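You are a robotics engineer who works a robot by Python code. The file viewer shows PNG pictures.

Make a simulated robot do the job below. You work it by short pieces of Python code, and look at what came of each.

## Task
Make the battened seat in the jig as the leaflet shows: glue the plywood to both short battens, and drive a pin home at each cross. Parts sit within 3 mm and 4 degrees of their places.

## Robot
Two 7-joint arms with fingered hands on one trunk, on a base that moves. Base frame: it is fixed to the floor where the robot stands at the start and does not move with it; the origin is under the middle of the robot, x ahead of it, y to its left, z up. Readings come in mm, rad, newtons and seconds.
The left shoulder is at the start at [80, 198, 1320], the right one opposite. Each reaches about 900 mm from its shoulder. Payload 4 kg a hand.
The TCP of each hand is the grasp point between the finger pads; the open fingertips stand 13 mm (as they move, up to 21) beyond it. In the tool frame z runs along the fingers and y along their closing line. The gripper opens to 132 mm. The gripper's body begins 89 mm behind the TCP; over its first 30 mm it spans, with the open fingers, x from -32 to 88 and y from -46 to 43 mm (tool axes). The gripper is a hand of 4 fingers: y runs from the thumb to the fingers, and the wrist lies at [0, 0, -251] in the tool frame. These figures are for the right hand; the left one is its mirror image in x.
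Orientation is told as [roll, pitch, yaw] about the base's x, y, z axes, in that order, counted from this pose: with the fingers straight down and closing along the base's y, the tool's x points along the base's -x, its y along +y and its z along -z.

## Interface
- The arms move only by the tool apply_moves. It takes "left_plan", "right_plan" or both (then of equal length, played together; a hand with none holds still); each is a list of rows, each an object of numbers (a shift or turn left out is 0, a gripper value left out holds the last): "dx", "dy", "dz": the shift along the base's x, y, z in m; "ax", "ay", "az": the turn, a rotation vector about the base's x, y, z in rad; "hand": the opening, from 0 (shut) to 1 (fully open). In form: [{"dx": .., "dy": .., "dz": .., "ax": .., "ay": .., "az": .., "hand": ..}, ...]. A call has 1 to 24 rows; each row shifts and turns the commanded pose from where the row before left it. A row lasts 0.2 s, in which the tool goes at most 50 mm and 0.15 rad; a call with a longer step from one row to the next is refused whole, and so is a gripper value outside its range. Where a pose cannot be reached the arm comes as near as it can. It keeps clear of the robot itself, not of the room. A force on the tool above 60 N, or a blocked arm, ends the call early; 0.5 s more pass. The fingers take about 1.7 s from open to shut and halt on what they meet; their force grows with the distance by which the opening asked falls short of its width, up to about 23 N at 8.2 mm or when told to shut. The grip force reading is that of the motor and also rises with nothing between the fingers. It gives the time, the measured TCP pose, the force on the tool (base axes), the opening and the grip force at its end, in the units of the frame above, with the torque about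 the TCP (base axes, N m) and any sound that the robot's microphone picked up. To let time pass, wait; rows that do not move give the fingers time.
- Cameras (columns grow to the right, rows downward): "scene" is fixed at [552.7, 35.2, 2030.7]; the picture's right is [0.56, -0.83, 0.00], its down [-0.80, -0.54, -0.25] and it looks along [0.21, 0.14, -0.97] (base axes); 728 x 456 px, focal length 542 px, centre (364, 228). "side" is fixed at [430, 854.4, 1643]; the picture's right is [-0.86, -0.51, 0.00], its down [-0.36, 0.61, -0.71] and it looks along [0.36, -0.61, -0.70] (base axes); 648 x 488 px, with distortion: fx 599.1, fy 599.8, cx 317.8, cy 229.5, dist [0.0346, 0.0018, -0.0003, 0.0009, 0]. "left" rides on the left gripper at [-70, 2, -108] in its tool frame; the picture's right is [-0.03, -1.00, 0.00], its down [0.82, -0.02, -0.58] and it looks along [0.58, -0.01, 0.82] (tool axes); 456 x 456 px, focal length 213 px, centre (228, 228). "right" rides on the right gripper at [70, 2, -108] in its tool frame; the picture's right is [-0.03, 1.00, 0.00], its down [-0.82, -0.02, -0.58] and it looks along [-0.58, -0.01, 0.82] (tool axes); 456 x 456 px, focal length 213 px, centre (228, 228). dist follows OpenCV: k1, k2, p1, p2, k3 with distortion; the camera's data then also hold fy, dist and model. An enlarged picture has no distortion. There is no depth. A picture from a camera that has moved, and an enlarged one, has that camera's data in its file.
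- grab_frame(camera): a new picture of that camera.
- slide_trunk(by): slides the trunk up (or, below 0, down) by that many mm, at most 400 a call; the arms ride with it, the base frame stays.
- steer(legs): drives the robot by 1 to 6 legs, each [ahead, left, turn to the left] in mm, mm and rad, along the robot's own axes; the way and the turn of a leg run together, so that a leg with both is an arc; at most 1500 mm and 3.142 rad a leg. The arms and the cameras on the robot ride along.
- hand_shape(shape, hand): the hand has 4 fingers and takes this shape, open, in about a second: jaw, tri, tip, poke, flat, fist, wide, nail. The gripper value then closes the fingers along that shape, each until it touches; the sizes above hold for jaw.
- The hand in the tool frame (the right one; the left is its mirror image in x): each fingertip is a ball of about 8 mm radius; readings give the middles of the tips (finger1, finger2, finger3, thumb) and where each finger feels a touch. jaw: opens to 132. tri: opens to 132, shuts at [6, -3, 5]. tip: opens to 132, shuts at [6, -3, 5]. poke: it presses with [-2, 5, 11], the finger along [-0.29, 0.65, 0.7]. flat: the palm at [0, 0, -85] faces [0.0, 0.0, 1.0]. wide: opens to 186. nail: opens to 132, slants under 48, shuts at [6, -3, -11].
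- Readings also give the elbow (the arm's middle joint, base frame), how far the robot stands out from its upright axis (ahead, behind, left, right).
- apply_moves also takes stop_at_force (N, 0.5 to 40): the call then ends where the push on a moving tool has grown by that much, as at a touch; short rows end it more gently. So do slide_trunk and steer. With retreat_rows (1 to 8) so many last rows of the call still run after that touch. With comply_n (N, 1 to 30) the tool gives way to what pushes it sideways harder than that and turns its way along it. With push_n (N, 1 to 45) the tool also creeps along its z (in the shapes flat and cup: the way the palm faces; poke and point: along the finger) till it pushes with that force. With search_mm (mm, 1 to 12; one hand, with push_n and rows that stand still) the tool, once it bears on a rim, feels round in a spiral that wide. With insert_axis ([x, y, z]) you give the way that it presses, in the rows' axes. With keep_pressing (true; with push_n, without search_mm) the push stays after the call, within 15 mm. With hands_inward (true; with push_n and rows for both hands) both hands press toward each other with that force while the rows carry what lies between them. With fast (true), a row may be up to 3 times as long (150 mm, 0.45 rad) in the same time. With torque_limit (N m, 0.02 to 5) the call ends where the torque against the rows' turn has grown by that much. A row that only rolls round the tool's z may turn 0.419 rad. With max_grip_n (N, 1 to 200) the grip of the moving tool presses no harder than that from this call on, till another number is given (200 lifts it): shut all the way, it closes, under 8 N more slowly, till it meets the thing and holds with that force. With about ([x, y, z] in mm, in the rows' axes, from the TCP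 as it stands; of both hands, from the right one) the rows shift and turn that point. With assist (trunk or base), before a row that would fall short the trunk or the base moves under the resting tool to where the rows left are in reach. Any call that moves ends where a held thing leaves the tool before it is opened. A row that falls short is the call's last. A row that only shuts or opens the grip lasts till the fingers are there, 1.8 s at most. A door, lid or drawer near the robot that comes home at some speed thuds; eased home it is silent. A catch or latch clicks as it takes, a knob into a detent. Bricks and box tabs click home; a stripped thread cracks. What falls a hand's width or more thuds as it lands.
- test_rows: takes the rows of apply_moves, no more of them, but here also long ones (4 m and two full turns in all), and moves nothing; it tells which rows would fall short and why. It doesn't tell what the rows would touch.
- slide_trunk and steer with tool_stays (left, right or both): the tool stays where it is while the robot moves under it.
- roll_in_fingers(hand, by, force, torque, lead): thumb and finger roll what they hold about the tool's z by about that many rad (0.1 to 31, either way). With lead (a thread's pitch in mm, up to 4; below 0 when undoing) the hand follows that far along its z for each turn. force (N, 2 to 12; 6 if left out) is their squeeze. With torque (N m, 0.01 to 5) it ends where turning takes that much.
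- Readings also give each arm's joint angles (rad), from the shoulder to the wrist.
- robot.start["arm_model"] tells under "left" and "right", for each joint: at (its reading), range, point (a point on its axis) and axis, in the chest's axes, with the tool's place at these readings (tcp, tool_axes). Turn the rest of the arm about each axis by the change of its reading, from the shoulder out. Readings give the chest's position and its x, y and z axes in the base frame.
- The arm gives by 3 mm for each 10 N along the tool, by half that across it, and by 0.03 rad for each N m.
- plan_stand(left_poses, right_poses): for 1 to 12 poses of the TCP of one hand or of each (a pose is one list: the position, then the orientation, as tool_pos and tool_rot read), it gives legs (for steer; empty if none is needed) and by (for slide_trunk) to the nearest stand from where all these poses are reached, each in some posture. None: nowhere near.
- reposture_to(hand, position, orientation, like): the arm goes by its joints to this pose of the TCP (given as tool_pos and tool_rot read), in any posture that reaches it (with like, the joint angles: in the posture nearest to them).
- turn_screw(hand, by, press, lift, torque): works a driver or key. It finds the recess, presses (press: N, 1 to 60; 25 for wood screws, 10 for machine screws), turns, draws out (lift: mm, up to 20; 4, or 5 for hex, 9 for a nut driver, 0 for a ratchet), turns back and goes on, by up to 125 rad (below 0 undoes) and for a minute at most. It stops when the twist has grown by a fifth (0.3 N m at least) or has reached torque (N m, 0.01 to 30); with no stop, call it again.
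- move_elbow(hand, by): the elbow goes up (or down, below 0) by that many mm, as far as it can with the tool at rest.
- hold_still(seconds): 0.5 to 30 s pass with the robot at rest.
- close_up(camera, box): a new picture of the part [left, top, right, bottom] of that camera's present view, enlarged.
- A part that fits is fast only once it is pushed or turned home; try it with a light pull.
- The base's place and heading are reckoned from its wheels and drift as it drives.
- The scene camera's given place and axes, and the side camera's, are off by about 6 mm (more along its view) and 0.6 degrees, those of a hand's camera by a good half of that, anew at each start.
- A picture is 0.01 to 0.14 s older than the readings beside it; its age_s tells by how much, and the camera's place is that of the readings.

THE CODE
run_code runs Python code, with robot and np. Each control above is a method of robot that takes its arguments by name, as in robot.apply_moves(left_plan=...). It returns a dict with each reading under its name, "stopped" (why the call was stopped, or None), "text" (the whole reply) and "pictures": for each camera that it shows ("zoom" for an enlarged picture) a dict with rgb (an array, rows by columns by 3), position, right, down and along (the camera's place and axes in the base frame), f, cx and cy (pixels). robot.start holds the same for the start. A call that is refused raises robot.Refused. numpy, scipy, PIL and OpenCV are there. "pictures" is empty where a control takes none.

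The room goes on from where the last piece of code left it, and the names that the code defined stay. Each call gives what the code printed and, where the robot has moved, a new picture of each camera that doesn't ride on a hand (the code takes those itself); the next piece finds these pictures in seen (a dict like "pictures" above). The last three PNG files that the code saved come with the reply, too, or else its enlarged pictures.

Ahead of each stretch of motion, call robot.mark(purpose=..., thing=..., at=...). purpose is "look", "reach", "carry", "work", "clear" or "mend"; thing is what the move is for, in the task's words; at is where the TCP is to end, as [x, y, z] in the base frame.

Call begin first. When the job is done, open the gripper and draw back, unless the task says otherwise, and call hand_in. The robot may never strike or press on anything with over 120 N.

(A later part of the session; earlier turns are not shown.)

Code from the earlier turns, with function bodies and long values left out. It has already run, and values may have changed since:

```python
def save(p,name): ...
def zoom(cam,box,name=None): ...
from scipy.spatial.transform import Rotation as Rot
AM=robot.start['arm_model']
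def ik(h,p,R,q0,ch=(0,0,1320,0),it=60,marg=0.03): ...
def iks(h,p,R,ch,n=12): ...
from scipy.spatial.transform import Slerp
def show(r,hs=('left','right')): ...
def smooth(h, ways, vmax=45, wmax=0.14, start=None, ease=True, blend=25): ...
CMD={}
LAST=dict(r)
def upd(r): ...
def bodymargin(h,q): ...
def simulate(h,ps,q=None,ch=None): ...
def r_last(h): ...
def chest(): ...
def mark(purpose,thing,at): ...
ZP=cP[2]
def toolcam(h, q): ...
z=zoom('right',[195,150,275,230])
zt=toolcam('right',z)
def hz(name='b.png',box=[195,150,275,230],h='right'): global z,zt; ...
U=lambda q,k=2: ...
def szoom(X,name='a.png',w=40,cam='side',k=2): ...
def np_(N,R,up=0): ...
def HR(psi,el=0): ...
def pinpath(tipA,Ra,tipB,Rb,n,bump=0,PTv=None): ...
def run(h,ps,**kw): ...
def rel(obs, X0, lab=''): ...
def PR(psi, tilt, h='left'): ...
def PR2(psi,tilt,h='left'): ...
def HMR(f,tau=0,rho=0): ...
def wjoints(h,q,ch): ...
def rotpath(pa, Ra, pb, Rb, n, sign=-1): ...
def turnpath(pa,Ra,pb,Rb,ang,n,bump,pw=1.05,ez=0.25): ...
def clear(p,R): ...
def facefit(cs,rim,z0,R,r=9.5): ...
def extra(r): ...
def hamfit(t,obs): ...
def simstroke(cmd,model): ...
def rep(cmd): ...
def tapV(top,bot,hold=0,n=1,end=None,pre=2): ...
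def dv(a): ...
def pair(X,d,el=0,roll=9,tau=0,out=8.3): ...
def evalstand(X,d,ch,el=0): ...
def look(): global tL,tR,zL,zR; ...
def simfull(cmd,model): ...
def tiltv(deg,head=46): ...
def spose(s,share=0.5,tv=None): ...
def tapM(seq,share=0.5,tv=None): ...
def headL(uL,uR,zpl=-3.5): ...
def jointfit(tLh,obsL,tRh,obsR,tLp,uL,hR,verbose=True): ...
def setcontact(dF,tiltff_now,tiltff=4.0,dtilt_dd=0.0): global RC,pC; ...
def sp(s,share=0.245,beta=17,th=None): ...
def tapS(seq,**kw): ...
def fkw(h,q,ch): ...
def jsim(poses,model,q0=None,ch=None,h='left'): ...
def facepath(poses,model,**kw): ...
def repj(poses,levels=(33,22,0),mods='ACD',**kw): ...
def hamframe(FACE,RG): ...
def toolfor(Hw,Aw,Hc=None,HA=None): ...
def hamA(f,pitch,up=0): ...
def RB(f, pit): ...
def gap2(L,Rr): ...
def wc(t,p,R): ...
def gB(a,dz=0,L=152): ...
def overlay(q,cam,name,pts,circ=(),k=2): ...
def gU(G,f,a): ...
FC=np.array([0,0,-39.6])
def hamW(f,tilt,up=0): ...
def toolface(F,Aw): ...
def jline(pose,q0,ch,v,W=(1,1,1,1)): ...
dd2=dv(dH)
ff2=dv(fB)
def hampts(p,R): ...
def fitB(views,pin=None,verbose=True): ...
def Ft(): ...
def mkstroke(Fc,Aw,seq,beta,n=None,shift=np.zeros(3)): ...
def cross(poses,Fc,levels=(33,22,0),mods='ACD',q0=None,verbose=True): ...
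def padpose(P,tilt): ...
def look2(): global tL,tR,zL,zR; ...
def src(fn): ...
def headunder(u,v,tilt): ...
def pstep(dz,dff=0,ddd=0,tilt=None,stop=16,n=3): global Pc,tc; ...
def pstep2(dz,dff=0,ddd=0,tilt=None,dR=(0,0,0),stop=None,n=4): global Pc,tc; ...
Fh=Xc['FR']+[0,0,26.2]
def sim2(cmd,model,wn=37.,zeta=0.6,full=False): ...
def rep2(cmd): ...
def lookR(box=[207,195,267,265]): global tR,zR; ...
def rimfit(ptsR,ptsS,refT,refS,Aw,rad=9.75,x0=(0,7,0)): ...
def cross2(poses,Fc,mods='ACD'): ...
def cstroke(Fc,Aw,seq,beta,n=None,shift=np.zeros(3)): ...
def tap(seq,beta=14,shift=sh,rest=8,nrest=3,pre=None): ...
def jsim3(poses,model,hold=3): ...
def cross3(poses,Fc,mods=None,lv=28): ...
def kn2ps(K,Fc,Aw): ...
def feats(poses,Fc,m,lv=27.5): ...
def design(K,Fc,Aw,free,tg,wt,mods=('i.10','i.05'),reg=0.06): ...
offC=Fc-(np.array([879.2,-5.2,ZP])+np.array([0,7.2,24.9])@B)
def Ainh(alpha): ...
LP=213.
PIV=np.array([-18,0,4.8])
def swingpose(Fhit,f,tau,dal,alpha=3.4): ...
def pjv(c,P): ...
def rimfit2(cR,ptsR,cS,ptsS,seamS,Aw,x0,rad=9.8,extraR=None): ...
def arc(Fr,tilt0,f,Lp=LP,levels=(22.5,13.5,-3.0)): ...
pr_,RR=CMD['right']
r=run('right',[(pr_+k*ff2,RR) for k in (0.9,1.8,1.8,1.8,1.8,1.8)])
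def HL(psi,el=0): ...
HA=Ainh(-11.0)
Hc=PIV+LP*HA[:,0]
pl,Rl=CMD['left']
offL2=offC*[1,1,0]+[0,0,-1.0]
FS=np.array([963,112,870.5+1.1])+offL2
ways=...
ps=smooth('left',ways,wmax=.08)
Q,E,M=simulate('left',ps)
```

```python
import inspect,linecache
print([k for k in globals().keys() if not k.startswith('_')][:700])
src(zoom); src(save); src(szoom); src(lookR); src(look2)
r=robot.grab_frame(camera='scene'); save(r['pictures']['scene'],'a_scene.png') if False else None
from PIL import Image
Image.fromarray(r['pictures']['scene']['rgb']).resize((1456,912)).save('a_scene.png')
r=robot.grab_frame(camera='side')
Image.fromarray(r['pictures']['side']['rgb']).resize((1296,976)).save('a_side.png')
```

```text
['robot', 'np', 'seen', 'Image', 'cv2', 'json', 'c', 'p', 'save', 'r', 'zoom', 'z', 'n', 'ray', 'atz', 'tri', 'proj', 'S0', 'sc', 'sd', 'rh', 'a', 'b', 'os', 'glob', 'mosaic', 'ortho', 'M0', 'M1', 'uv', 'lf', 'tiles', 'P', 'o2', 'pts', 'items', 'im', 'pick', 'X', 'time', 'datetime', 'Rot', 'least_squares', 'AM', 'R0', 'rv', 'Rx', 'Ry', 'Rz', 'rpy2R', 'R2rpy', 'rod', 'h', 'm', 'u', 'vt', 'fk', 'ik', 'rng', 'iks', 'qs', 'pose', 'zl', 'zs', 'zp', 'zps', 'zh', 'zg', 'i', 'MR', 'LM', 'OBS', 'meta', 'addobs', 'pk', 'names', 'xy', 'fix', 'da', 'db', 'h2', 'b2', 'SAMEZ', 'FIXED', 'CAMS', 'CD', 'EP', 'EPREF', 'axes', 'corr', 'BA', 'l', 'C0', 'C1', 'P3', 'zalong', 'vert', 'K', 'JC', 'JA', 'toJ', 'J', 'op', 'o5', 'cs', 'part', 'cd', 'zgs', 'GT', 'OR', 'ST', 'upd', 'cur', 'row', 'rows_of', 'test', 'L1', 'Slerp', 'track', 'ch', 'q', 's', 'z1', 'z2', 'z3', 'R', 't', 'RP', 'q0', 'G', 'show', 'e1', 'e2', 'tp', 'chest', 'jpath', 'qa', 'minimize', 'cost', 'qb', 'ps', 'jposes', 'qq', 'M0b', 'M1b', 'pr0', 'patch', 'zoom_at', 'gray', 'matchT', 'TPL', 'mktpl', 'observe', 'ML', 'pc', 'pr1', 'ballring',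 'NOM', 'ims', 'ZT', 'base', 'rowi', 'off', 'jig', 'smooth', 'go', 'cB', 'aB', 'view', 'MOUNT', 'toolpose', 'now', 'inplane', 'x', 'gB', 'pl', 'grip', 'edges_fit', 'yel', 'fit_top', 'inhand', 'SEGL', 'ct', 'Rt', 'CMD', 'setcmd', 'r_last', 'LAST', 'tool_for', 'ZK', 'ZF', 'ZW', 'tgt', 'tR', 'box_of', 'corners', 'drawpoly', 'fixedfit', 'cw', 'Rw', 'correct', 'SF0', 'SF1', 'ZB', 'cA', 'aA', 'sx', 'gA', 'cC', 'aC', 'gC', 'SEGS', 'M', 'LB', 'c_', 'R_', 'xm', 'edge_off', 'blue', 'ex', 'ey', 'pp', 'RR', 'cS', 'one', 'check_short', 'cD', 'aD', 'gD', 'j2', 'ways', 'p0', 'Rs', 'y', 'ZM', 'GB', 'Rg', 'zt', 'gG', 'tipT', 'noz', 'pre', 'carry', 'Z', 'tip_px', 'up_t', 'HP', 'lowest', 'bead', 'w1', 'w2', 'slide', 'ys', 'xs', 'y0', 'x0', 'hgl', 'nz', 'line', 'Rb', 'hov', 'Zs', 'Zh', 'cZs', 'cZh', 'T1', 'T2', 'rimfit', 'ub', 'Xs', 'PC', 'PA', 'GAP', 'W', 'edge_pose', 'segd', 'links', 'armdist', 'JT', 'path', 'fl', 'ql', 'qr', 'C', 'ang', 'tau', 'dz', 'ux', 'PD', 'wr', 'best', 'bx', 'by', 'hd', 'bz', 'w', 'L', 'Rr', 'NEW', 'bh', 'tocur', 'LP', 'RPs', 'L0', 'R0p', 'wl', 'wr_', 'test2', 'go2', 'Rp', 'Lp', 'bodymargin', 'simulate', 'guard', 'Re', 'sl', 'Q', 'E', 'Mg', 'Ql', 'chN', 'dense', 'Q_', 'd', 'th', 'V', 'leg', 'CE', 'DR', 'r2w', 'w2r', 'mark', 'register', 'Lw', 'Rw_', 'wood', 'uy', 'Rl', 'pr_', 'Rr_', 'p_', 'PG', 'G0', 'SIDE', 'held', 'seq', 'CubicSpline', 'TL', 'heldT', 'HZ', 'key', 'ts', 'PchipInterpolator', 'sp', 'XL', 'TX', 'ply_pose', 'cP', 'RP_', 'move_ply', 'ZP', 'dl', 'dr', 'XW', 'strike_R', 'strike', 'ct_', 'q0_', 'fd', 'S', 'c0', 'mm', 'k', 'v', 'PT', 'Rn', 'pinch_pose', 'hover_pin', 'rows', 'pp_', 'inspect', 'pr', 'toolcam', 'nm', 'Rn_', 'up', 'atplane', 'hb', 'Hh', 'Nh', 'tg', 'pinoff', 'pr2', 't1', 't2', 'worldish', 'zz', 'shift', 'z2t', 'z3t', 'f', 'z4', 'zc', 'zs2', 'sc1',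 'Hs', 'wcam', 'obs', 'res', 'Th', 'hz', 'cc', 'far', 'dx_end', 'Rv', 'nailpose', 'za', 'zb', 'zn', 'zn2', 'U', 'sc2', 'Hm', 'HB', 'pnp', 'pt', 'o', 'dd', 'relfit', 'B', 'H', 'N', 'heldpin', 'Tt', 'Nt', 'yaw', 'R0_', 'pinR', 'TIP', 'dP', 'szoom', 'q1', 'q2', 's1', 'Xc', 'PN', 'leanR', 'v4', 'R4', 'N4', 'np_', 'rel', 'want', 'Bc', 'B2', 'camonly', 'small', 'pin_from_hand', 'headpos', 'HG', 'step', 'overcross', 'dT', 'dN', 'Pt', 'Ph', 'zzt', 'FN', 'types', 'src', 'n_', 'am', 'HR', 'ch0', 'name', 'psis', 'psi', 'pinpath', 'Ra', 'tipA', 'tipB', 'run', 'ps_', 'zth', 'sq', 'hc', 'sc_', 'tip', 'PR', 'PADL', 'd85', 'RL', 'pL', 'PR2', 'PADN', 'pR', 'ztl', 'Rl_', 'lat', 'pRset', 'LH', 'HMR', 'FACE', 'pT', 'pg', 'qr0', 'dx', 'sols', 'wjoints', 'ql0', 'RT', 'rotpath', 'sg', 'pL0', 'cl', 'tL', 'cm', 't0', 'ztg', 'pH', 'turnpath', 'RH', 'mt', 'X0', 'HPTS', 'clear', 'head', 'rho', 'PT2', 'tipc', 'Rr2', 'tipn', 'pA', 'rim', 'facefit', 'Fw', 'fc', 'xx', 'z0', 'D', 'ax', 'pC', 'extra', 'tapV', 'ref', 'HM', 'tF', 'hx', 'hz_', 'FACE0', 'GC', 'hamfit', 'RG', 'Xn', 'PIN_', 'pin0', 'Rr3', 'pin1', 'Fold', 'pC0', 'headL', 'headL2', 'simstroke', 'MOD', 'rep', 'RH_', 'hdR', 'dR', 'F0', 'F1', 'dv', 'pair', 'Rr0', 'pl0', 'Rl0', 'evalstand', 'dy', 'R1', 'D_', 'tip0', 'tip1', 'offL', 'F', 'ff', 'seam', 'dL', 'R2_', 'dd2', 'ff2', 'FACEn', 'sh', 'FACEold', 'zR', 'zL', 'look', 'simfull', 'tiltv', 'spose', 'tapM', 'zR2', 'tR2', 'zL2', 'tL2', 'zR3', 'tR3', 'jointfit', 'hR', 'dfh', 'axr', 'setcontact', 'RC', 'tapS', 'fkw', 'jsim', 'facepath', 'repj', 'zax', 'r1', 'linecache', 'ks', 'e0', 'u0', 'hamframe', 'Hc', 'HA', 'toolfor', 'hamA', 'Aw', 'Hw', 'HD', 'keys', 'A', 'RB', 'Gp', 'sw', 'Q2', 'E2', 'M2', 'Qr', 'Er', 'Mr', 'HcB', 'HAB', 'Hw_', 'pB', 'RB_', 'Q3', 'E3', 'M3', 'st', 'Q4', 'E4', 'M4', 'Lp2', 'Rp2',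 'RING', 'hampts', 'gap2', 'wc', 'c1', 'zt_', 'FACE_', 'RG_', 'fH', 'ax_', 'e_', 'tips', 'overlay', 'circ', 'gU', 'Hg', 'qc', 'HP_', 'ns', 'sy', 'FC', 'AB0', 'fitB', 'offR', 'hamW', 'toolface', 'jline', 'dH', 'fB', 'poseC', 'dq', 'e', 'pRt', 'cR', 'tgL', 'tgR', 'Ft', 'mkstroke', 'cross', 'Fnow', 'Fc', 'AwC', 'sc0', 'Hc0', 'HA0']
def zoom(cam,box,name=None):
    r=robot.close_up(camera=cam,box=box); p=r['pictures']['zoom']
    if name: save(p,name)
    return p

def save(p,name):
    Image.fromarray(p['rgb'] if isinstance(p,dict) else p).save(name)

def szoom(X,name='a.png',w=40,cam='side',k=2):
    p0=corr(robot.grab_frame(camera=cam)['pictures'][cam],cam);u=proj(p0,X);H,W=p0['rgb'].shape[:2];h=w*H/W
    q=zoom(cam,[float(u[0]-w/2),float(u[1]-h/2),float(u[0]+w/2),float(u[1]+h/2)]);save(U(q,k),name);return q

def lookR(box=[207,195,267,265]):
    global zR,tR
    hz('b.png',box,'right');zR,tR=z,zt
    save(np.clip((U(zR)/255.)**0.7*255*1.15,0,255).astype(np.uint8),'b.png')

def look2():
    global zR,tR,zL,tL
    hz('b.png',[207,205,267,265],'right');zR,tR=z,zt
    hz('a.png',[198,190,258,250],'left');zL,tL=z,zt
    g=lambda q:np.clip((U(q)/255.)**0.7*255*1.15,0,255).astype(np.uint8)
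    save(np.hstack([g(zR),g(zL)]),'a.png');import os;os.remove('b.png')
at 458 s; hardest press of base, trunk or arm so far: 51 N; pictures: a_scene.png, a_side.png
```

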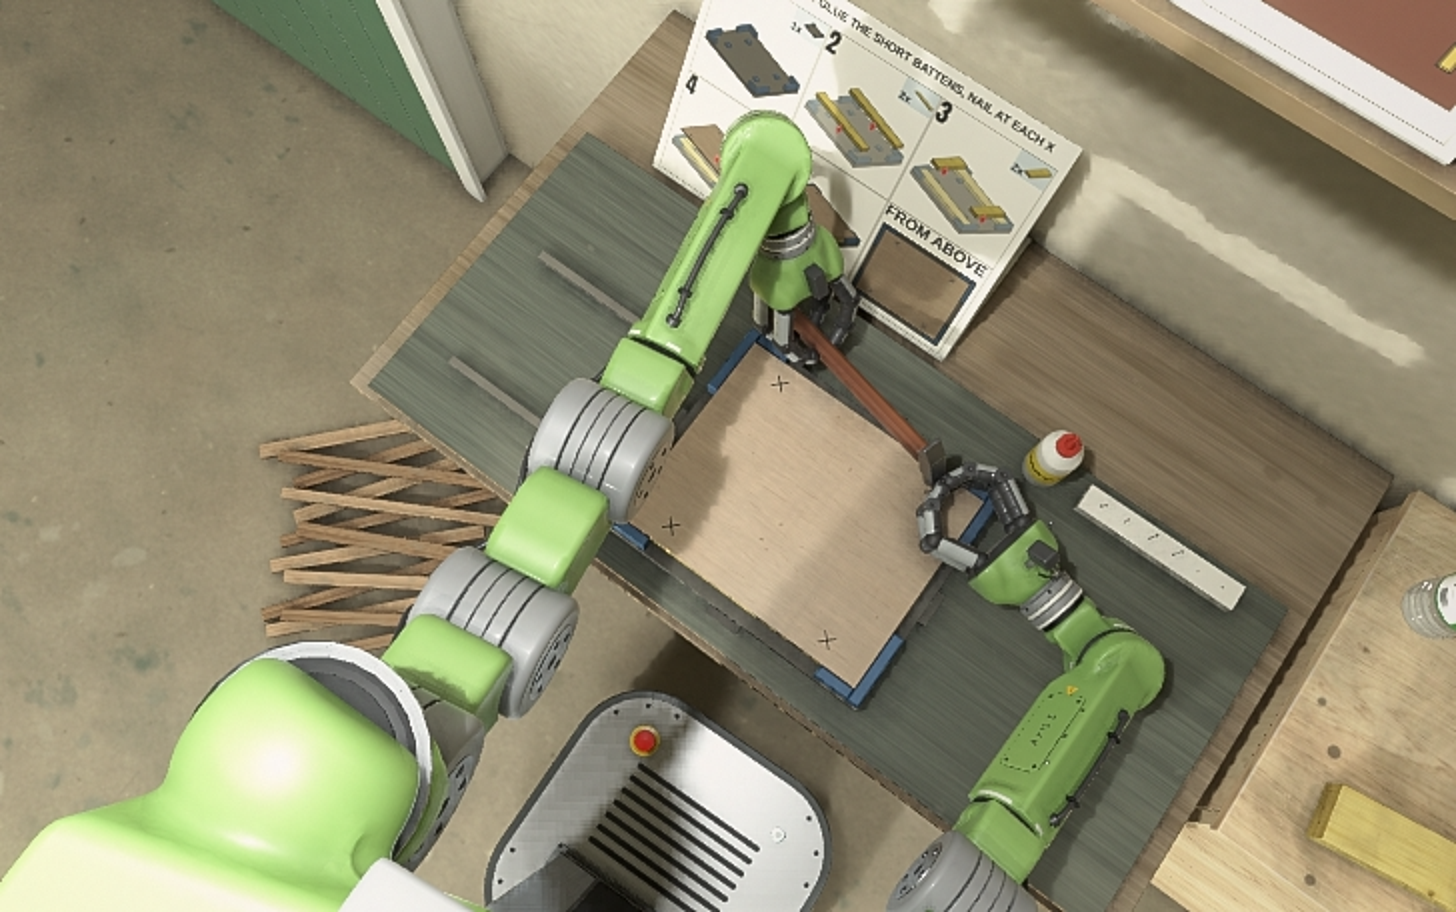

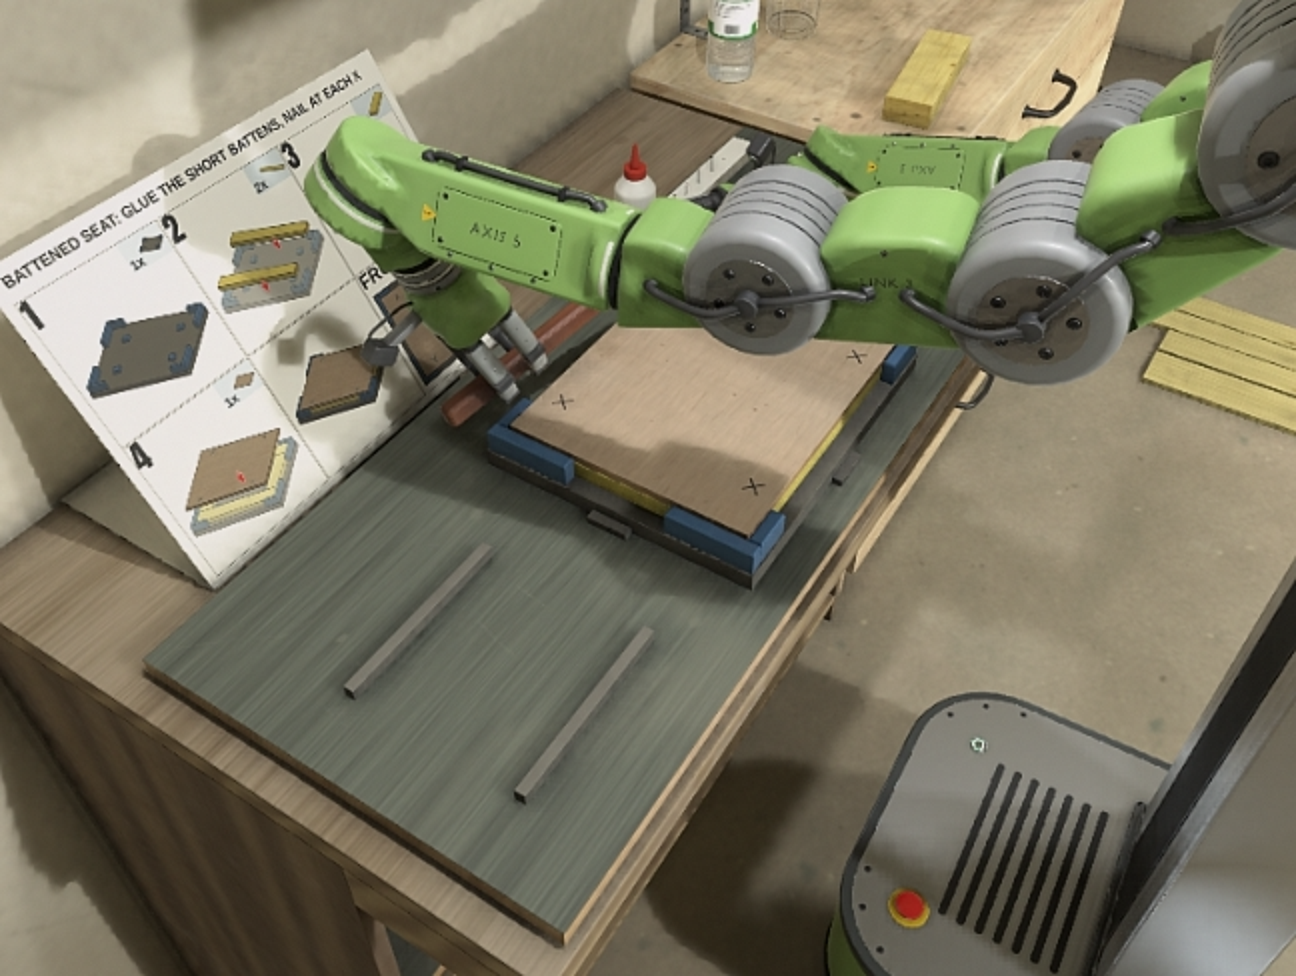

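```python
hz('a.png',[170,150,310,310],'right'); save(np.clip((U(z)/255.)**0.7*255*1.15,0,255).astype(np.uint8),'a.png')
keys=sorted([k for k in linecache.cache if k.startswith('code')],key=lambda s:int(s[4:]))
print(keys[0],keys[-1],len(keys))
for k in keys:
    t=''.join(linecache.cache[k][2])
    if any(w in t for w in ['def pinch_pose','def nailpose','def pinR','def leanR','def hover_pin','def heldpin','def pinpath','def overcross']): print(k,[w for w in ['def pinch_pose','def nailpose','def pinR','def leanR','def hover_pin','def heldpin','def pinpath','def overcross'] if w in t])
import os;print(os.listdir('.')[:200])
print(r_last['text'] if 'text' in r_last else r_last.keys())
```

```text
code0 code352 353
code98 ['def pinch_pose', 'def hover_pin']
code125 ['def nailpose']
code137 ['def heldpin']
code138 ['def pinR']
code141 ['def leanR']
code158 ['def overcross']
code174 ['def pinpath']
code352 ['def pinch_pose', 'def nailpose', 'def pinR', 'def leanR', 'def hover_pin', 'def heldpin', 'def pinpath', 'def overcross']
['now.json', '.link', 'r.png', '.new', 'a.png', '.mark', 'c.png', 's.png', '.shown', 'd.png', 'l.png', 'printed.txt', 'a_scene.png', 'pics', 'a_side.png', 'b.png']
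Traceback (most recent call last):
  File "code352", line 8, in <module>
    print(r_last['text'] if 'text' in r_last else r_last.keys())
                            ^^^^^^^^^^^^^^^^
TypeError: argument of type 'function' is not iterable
at 458 s; hardest press of base, trunk or arm so far: 51 N; pictures: a.png
```

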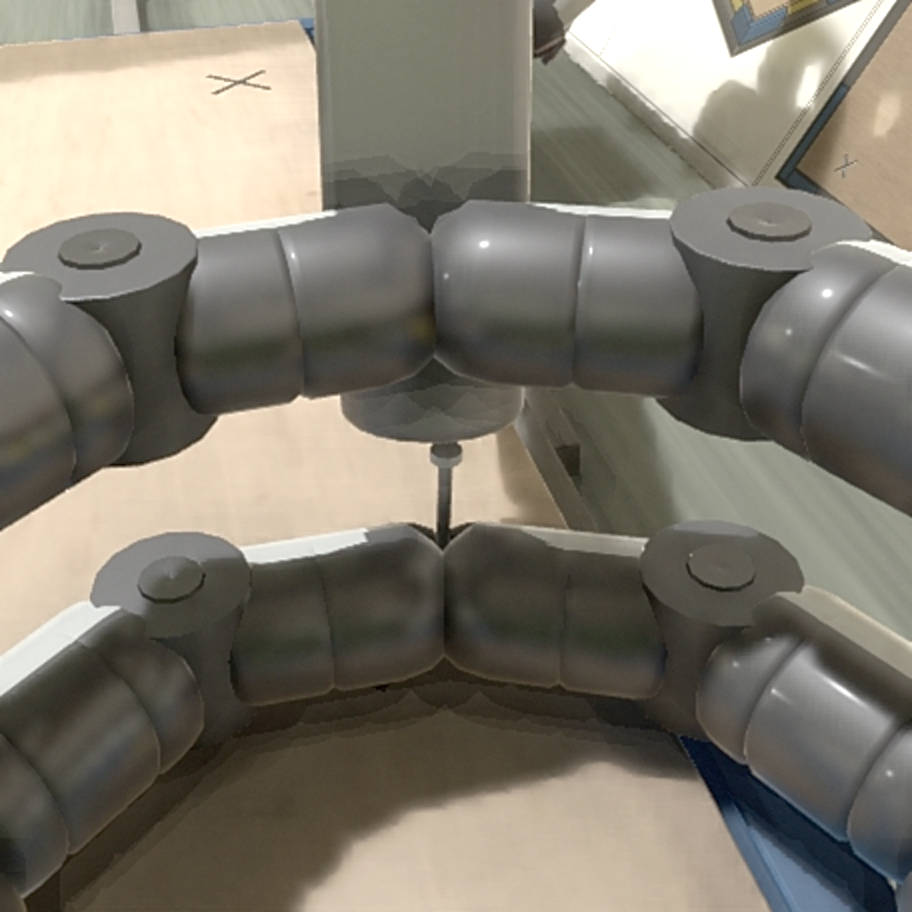

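```python
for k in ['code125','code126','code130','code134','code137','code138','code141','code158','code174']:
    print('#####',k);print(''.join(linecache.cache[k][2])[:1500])
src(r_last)
print(r_last()['text'] if 'text' in r_last() else r_last())
```

```text
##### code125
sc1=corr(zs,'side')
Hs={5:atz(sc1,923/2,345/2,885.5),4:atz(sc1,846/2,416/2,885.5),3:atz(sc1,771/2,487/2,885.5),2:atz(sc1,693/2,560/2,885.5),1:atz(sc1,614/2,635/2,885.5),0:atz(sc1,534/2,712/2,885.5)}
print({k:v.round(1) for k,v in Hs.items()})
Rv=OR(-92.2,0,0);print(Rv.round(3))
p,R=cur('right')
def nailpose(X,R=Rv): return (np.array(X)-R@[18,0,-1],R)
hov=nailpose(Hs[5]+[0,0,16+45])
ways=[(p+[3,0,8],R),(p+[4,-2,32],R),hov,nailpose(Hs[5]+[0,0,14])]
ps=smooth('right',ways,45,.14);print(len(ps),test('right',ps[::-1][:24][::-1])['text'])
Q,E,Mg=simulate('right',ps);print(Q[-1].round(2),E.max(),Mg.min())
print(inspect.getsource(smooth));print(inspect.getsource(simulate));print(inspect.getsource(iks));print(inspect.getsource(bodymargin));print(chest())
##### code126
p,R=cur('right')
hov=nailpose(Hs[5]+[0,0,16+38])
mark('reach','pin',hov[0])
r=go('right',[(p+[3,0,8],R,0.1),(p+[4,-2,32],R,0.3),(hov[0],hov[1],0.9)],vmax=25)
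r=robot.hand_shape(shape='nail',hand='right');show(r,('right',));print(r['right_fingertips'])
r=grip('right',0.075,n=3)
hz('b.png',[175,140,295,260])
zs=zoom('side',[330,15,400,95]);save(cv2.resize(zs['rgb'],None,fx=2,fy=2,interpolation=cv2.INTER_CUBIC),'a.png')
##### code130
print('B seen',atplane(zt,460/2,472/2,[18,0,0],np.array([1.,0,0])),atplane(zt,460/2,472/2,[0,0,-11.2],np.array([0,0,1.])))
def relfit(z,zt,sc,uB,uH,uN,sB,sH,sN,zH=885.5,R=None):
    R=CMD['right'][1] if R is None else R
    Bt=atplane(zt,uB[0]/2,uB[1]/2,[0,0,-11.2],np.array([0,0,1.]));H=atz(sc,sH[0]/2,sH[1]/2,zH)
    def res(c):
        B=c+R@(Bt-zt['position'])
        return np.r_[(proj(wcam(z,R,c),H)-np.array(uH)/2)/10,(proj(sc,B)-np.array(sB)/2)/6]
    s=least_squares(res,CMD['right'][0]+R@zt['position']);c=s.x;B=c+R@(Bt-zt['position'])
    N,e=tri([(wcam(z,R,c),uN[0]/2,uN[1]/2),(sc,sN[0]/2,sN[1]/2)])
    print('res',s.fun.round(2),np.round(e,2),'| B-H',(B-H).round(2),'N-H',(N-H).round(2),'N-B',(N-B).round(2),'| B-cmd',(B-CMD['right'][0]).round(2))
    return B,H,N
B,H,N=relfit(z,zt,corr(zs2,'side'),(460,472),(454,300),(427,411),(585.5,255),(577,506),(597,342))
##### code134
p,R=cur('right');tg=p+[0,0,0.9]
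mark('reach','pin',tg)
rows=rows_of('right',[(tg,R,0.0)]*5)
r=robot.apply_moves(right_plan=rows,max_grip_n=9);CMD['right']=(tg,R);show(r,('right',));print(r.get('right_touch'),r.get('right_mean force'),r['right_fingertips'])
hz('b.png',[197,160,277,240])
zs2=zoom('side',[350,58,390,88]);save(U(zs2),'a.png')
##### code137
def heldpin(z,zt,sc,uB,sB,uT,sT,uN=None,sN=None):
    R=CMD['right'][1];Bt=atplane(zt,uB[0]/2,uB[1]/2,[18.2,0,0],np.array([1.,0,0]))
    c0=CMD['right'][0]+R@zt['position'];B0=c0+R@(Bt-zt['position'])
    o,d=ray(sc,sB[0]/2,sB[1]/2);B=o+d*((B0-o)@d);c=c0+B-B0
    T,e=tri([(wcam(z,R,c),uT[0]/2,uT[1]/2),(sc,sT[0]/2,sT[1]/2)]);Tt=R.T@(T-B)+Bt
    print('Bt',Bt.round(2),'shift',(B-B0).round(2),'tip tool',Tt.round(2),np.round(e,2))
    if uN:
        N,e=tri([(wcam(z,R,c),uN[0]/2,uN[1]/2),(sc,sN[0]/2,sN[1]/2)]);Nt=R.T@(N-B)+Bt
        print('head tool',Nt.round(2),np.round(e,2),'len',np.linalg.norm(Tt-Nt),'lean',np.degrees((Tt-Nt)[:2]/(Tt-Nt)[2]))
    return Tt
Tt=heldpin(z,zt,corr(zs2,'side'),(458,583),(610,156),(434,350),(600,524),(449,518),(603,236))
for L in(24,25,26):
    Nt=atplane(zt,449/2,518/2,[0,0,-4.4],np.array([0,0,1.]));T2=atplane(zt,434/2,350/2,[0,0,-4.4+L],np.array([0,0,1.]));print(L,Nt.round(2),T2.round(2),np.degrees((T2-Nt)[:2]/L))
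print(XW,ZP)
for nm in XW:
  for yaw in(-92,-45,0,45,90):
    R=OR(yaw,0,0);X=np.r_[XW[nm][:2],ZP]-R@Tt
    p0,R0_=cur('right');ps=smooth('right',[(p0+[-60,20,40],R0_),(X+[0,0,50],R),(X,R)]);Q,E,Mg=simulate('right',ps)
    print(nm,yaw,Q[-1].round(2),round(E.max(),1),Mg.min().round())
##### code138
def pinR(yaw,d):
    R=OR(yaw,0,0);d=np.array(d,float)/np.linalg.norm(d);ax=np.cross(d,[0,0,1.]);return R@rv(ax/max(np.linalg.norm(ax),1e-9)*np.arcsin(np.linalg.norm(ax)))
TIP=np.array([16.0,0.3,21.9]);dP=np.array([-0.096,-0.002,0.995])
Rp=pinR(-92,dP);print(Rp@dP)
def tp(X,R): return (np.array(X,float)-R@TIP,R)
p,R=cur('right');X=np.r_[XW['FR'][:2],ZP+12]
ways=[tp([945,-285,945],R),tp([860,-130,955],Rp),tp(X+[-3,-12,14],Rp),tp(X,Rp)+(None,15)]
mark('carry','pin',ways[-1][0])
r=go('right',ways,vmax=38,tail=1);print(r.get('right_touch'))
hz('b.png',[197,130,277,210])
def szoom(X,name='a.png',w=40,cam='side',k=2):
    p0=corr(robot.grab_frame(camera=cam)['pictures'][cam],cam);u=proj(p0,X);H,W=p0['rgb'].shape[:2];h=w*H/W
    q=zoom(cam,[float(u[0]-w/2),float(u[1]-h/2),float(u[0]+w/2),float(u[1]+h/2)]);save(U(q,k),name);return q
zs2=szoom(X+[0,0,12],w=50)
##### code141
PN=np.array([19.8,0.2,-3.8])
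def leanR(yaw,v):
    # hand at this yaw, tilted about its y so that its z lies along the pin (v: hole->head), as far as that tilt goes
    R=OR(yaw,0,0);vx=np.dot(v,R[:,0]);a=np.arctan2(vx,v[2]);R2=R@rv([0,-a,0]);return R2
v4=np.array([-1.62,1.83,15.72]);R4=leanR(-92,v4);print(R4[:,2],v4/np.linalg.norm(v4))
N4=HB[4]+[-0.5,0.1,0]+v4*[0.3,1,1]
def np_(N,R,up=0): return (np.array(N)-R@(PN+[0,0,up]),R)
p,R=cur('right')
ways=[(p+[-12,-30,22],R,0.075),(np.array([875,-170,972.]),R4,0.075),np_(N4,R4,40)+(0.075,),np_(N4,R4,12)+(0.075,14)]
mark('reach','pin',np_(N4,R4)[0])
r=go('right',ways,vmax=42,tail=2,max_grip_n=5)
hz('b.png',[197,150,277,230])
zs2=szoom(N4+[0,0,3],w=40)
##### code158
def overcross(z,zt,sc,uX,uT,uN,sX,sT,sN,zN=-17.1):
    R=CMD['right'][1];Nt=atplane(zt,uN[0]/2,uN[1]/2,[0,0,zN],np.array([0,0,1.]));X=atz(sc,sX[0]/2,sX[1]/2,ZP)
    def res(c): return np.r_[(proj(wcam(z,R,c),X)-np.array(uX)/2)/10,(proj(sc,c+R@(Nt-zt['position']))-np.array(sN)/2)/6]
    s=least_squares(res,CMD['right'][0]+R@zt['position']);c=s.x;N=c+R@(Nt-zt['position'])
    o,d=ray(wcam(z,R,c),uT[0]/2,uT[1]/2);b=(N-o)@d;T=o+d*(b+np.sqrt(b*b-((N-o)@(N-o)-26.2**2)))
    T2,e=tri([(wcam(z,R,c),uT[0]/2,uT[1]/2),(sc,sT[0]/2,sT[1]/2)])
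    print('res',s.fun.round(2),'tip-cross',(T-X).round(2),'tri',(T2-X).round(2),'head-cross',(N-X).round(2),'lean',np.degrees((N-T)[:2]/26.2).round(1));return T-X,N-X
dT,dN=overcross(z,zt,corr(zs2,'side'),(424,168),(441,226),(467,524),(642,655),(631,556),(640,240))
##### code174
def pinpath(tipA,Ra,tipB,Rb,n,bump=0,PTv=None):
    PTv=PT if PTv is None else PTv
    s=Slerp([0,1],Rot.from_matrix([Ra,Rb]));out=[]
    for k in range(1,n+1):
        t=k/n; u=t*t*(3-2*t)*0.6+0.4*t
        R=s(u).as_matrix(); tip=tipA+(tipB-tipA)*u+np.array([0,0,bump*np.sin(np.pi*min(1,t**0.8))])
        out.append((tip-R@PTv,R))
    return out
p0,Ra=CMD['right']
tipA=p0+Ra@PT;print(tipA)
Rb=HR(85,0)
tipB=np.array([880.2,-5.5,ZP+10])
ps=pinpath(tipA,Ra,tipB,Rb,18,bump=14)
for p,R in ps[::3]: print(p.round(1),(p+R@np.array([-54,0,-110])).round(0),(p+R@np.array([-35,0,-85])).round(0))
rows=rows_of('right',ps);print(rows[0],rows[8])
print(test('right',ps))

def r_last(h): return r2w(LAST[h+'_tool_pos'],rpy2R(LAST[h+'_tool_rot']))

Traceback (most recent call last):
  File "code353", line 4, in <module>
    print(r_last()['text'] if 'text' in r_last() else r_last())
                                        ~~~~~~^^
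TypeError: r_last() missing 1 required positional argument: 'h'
at 458 s; hardest press of base, trunk or arm so far: 51 N; pictures: none, as the robot has not moved
```

```python
print(LAST['right_fingertips'],LAST['left_fingertips'],LAST['right_joint angles'],LAST['left_joint angles'])
print(AM['right']['lo'].round(2),AM['right']['hi'].round(2));print(chest())
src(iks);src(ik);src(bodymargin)
XF=np.array([879.2,-5.0,ZP])
PC_=np.array([-21.3,0,-2.3])
def poseN(X,psi,phi=8):
    R=HR(psi,90+phi);h=43.8*np.sin(np.radians(phi))+0.7
    return (np.array(X)+[0,0,h]-R@PC_,R)
for psi in (180,210,235,256,275,300):
    p,R=poseN(XF,psi)
    out=[]
    rg=np.random.default_rng(1)
    for k in range(25):
        q0=rg.uniform(AM['right']['lo'],AM['right']['hi'])
        q,e1,e2=ik('right',p,R,q0,chest(),it=80,marg=.05)
        if e1<1 and e2<.01 and bodymargin('right',q)>0: out.append(q)
    print(psi,p.round(),len(out))
    for q in out[:4]: print('    ',q.round(2),round(bodymargin('right',q)))
```

```text
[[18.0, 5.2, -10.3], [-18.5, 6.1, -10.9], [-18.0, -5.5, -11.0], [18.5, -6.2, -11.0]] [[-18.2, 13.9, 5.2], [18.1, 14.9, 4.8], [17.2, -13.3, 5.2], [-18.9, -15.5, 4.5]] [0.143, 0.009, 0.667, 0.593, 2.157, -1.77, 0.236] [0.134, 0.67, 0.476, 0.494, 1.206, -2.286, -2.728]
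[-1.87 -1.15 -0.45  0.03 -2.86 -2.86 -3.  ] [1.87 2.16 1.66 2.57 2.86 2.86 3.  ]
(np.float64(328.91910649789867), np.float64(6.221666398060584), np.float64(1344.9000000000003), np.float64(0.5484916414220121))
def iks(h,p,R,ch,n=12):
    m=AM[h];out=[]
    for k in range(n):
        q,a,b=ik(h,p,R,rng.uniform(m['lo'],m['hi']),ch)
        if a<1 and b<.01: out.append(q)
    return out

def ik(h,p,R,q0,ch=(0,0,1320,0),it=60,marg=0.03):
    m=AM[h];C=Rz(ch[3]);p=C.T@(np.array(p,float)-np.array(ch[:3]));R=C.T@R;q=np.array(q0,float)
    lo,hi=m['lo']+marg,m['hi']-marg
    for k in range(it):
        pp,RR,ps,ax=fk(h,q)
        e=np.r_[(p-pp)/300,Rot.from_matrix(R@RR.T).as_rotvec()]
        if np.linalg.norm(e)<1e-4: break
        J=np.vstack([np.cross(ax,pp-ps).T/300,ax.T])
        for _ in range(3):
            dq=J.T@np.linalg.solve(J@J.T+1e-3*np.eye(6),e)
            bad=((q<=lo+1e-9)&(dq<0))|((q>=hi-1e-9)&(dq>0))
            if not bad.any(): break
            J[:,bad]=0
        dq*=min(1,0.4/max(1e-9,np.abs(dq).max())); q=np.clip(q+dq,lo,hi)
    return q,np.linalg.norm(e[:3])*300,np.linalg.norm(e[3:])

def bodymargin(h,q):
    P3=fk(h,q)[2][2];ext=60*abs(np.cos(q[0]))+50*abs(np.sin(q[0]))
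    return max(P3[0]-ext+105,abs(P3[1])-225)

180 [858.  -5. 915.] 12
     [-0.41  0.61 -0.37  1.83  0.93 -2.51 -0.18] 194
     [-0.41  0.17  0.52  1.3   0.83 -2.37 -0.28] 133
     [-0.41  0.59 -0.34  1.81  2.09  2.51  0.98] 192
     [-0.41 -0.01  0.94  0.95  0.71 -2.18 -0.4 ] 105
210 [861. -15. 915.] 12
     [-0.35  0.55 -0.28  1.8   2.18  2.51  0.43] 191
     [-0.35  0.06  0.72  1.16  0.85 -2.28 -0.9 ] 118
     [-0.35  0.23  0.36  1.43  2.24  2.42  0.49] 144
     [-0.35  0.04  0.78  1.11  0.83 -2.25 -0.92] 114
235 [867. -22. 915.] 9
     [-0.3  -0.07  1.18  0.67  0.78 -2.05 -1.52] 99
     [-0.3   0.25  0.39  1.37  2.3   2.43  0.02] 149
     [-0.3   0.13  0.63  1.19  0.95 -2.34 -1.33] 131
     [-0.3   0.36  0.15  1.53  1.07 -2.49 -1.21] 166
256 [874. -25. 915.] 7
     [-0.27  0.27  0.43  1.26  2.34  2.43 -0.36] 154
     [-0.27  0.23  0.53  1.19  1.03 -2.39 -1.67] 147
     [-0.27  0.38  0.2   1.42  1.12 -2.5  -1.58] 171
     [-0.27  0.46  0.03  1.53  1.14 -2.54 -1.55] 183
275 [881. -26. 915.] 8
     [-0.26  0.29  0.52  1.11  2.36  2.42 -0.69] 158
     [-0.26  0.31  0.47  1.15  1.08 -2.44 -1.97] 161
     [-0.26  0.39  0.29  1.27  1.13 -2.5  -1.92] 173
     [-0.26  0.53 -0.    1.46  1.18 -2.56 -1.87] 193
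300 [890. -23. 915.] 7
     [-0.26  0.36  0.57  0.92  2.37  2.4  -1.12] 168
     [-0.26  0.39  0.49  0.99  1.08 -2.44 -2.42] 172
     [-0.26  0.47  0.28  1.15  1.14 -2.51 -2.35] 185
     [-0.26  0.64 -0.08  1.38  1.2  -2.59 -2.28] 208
at 458 s; hardest press of base, trunk or arm so far: 51 N; pictures: none, as the robot has not moved
```

```python
print(LAST['left_contact_force'],LAST['left_torque'],LAST['right_contact_force'],LAST['left_finger_gap'],LAST['left_grasp_force'])
lookR([207,200,267,260])
hz('a.png',[150,110,300,260],'left');zL,tL=z,zt
save(np.clip((U(z)/255.)**0.7*255*1.15,0,255).astype(np.uint8),'a.png')
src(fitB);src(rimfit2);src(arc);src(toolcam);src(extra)
print(CMD['left'][0],CMD['left'][1].round(3),r_last('left')[0],CMD['right'][0],r_last('right')[0],PIV,LP)
```

```text
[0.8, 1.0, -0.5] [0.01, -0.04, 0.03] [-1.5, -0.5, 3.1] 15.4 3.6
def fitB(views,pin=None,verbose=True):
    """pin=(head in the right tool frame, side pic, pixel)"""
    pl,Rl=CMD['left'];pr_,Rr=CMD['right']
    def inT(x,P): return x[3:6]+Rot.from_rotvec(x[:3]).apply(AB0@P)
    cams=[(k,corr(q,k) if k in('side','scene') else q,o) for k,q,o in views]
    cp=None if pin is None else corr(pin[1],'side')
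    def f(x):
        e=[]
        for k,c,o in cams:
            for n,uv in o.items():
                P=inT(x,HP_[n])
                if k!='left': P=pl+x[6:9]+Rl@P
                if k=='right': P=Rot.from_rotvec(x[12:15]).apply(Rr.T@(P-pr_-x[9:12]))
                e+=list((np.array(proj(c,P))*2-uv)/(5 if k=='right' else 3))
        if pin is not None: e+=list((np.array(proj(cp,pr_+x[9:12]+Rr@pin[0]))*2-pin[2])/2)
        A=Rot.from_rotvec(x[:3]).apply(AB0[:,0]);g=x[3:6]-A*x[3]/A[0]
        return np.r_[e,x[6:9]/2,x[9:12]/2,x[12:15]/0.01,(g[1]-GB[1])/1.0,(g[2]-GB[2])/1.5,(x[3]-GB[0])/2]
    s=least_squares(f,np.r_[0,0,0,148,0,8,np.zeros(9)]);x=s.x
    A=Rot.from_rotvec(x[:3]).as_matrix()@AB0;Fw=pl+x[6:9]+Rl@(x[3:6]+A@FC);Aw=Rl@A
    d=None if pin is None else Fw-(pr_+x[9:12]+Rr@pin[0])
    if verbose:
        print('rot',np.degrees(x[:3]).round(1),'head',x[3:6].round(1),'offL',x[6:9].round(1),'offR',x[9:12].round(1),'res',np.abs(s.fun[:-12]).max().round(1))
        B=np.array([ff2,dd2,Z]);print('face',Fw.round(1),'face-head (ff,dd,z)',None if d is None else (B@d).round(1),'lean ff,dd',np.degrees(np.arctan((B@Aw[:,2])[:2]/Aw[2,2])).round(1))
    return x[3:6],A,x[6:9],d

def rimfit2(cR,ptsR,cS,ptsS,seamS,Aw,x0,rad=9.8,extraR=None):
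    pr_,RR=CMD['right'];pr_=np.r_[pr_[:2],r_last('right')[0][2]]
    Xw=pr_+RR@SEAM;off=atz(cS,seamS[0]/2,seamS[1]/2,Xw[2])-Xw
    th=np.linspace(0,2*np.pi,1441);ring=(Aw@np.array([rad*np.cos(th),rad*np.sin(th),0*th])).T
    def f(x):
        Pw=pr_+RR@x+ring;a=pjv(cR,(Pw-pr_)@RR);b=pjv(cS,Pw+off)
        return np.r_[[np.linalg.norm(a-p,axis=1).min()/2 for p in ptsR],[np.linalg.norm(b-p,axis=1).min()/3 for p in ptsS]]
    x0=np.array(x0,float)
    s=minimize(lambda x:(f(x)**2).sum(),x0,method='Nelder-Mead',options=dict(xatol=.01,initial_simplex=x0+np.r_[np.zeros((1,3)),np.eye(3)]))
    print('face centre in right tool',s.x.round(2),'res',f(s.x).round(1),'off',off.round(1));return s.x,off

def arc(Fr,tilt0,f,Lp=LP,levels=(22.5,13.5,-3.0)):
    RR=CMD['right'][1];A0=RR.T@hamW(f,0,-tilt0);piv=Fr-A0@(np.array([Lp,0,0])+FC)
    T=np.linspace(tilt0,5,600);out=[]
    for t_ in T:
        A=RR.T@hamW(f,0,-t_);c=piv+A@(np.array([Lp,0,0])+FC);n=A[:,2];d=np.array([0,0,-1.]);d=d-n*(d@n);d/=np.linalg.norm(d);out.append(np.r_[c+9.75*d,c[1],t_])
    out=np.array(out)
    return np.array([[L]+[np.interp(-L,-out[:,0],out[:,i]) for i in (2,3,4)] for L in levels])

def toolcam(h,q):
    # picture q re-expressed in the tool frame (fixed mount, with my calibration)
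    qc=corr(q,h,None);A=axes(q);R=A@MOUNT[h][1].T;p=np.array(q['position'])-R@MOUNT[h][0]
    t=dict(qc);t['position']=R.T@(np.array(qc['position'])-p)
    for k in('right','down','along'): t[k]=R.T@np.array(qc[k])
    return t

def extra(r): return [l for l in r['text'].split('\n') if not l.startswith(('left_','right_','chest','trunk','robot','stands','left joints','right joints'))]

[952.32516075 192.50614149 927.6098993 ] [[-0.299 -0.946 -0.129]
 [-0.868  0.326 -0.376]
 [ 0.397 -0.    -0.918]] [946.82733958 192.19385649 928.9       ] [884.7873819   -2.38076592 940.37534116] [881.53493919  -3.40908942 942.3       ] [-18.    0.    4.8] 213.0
at 458 s; hardest press of base, trunk or arm so far: 51 N; pictures: b.png, a.png
```

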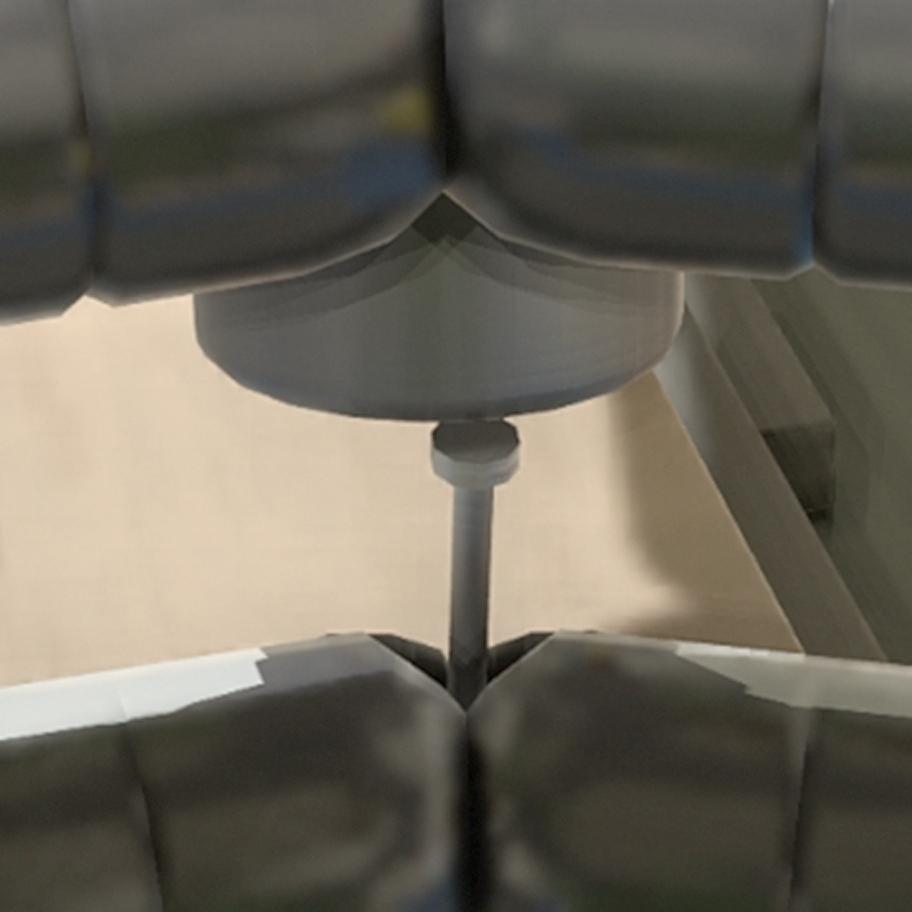

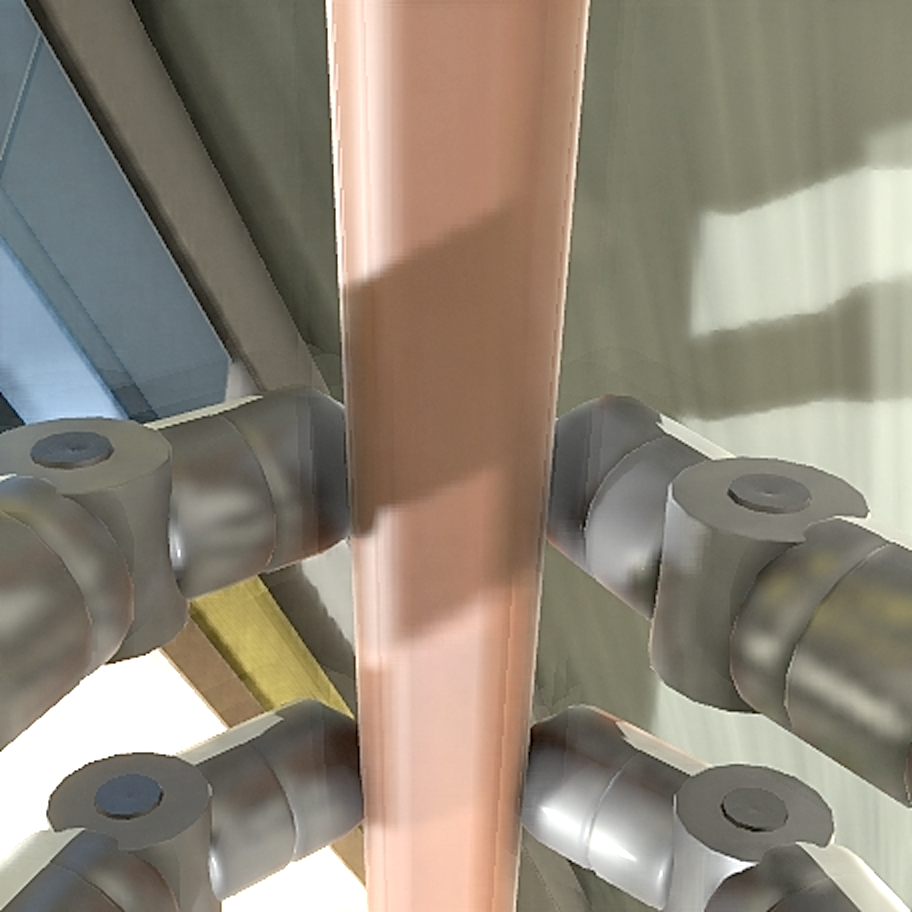

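```python
pl,Rl=CMD['left']
Aw0=Rl@Ainh(-7.5);P0=pl+Rl@PIV;N0=P0+Aw0@(np.array([LP+9.8,0,0])+FC)
e=Aw0[:,0]*[1,1,0];e/=np.linalg.norm(e);fnow=np.degrees(np.arctan2(e[1],e[0]))%360
print('f',fnow,'tau',np.degrees(np.arcsin(Aw0[2,0])),N0-offL2)
Aw1=hamW(fnow,0,-13);N1=N0+2.6*e+[0,0,0.6];P1=N1-Aw1@(np.array([LP+9.8,0,0])+FC);R1=Aw1@Ainh(2.5).T
sl=Slerp([0,1],Rot.from_matrix([Rl,R1]));ps=[]
for u,b in zip([.04,.16,.34,.54,.73,.88,.97,1,1],[.3,.45,.55,.65,.75,.85,.95,1,1]):
    A=hamW(fnow,0,-(np.degrees(np.arcsin(Aw0[2,0]))*(1-u)+13*u));P=N0+b*(N1-N0)-A@(np.array([LP+9.8,0,0])+FC);R=sl(u).as_matrix();ps.append((P-R@PIV,R))
Q,E,M=simulate('left',ps);print(Q[-1].round(2),E.max(),M.min(),P1-P0)
mark('work','hammer',ps[-1][0])
r=run('left',ps)
print(r['right_contact_force'])
lookR([207,200,267,260])
```

```text
f 250.99999999999994 tau 15.900000000000013 [878.36974875  -5.12158192 940.00917313]
[ 0.04  0.56  0.56  0.63  1.01 -2.29 -2.65] 0.01247679577493781 208.82819157915037 [-0.56226813 -1.63294523 12.01911772]
t 460.3 stopped: None
  left [948.9, 191.8, 937.3] [ 0.  10.6 70.9] F [0.8, 2.3, -1.2] T [-0.12, 0.02, 0.03] gap 16.0 grip 4.0 q [0.042, 0.508, 0.628, 0.642, 1.04, -2.33, -2.62]
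  >> left joints allow a turn about the tool's z of: [0.524, -5.76] | hardest press of base, trunk or arm so far: 51 N | stops so far: 2
 tips [[-18.2, 13.9, 5.2], [18.1, 14.9, 4.8], [17.2, -13.3, 5.2], [-18.9, -15.5, 4.5]] touch [[-17.6, 9.5, 5.2], [18.0, 8.3, 4.7], [18.6, -9.4, 5.8], [-17.8, -8.8, 4.9]] meanF None
[-1.8, -1.1, 2.8]
at 460 s; hardest press of base, trunk or arm so far: 51 N; pictures: scene, side, b.png
```

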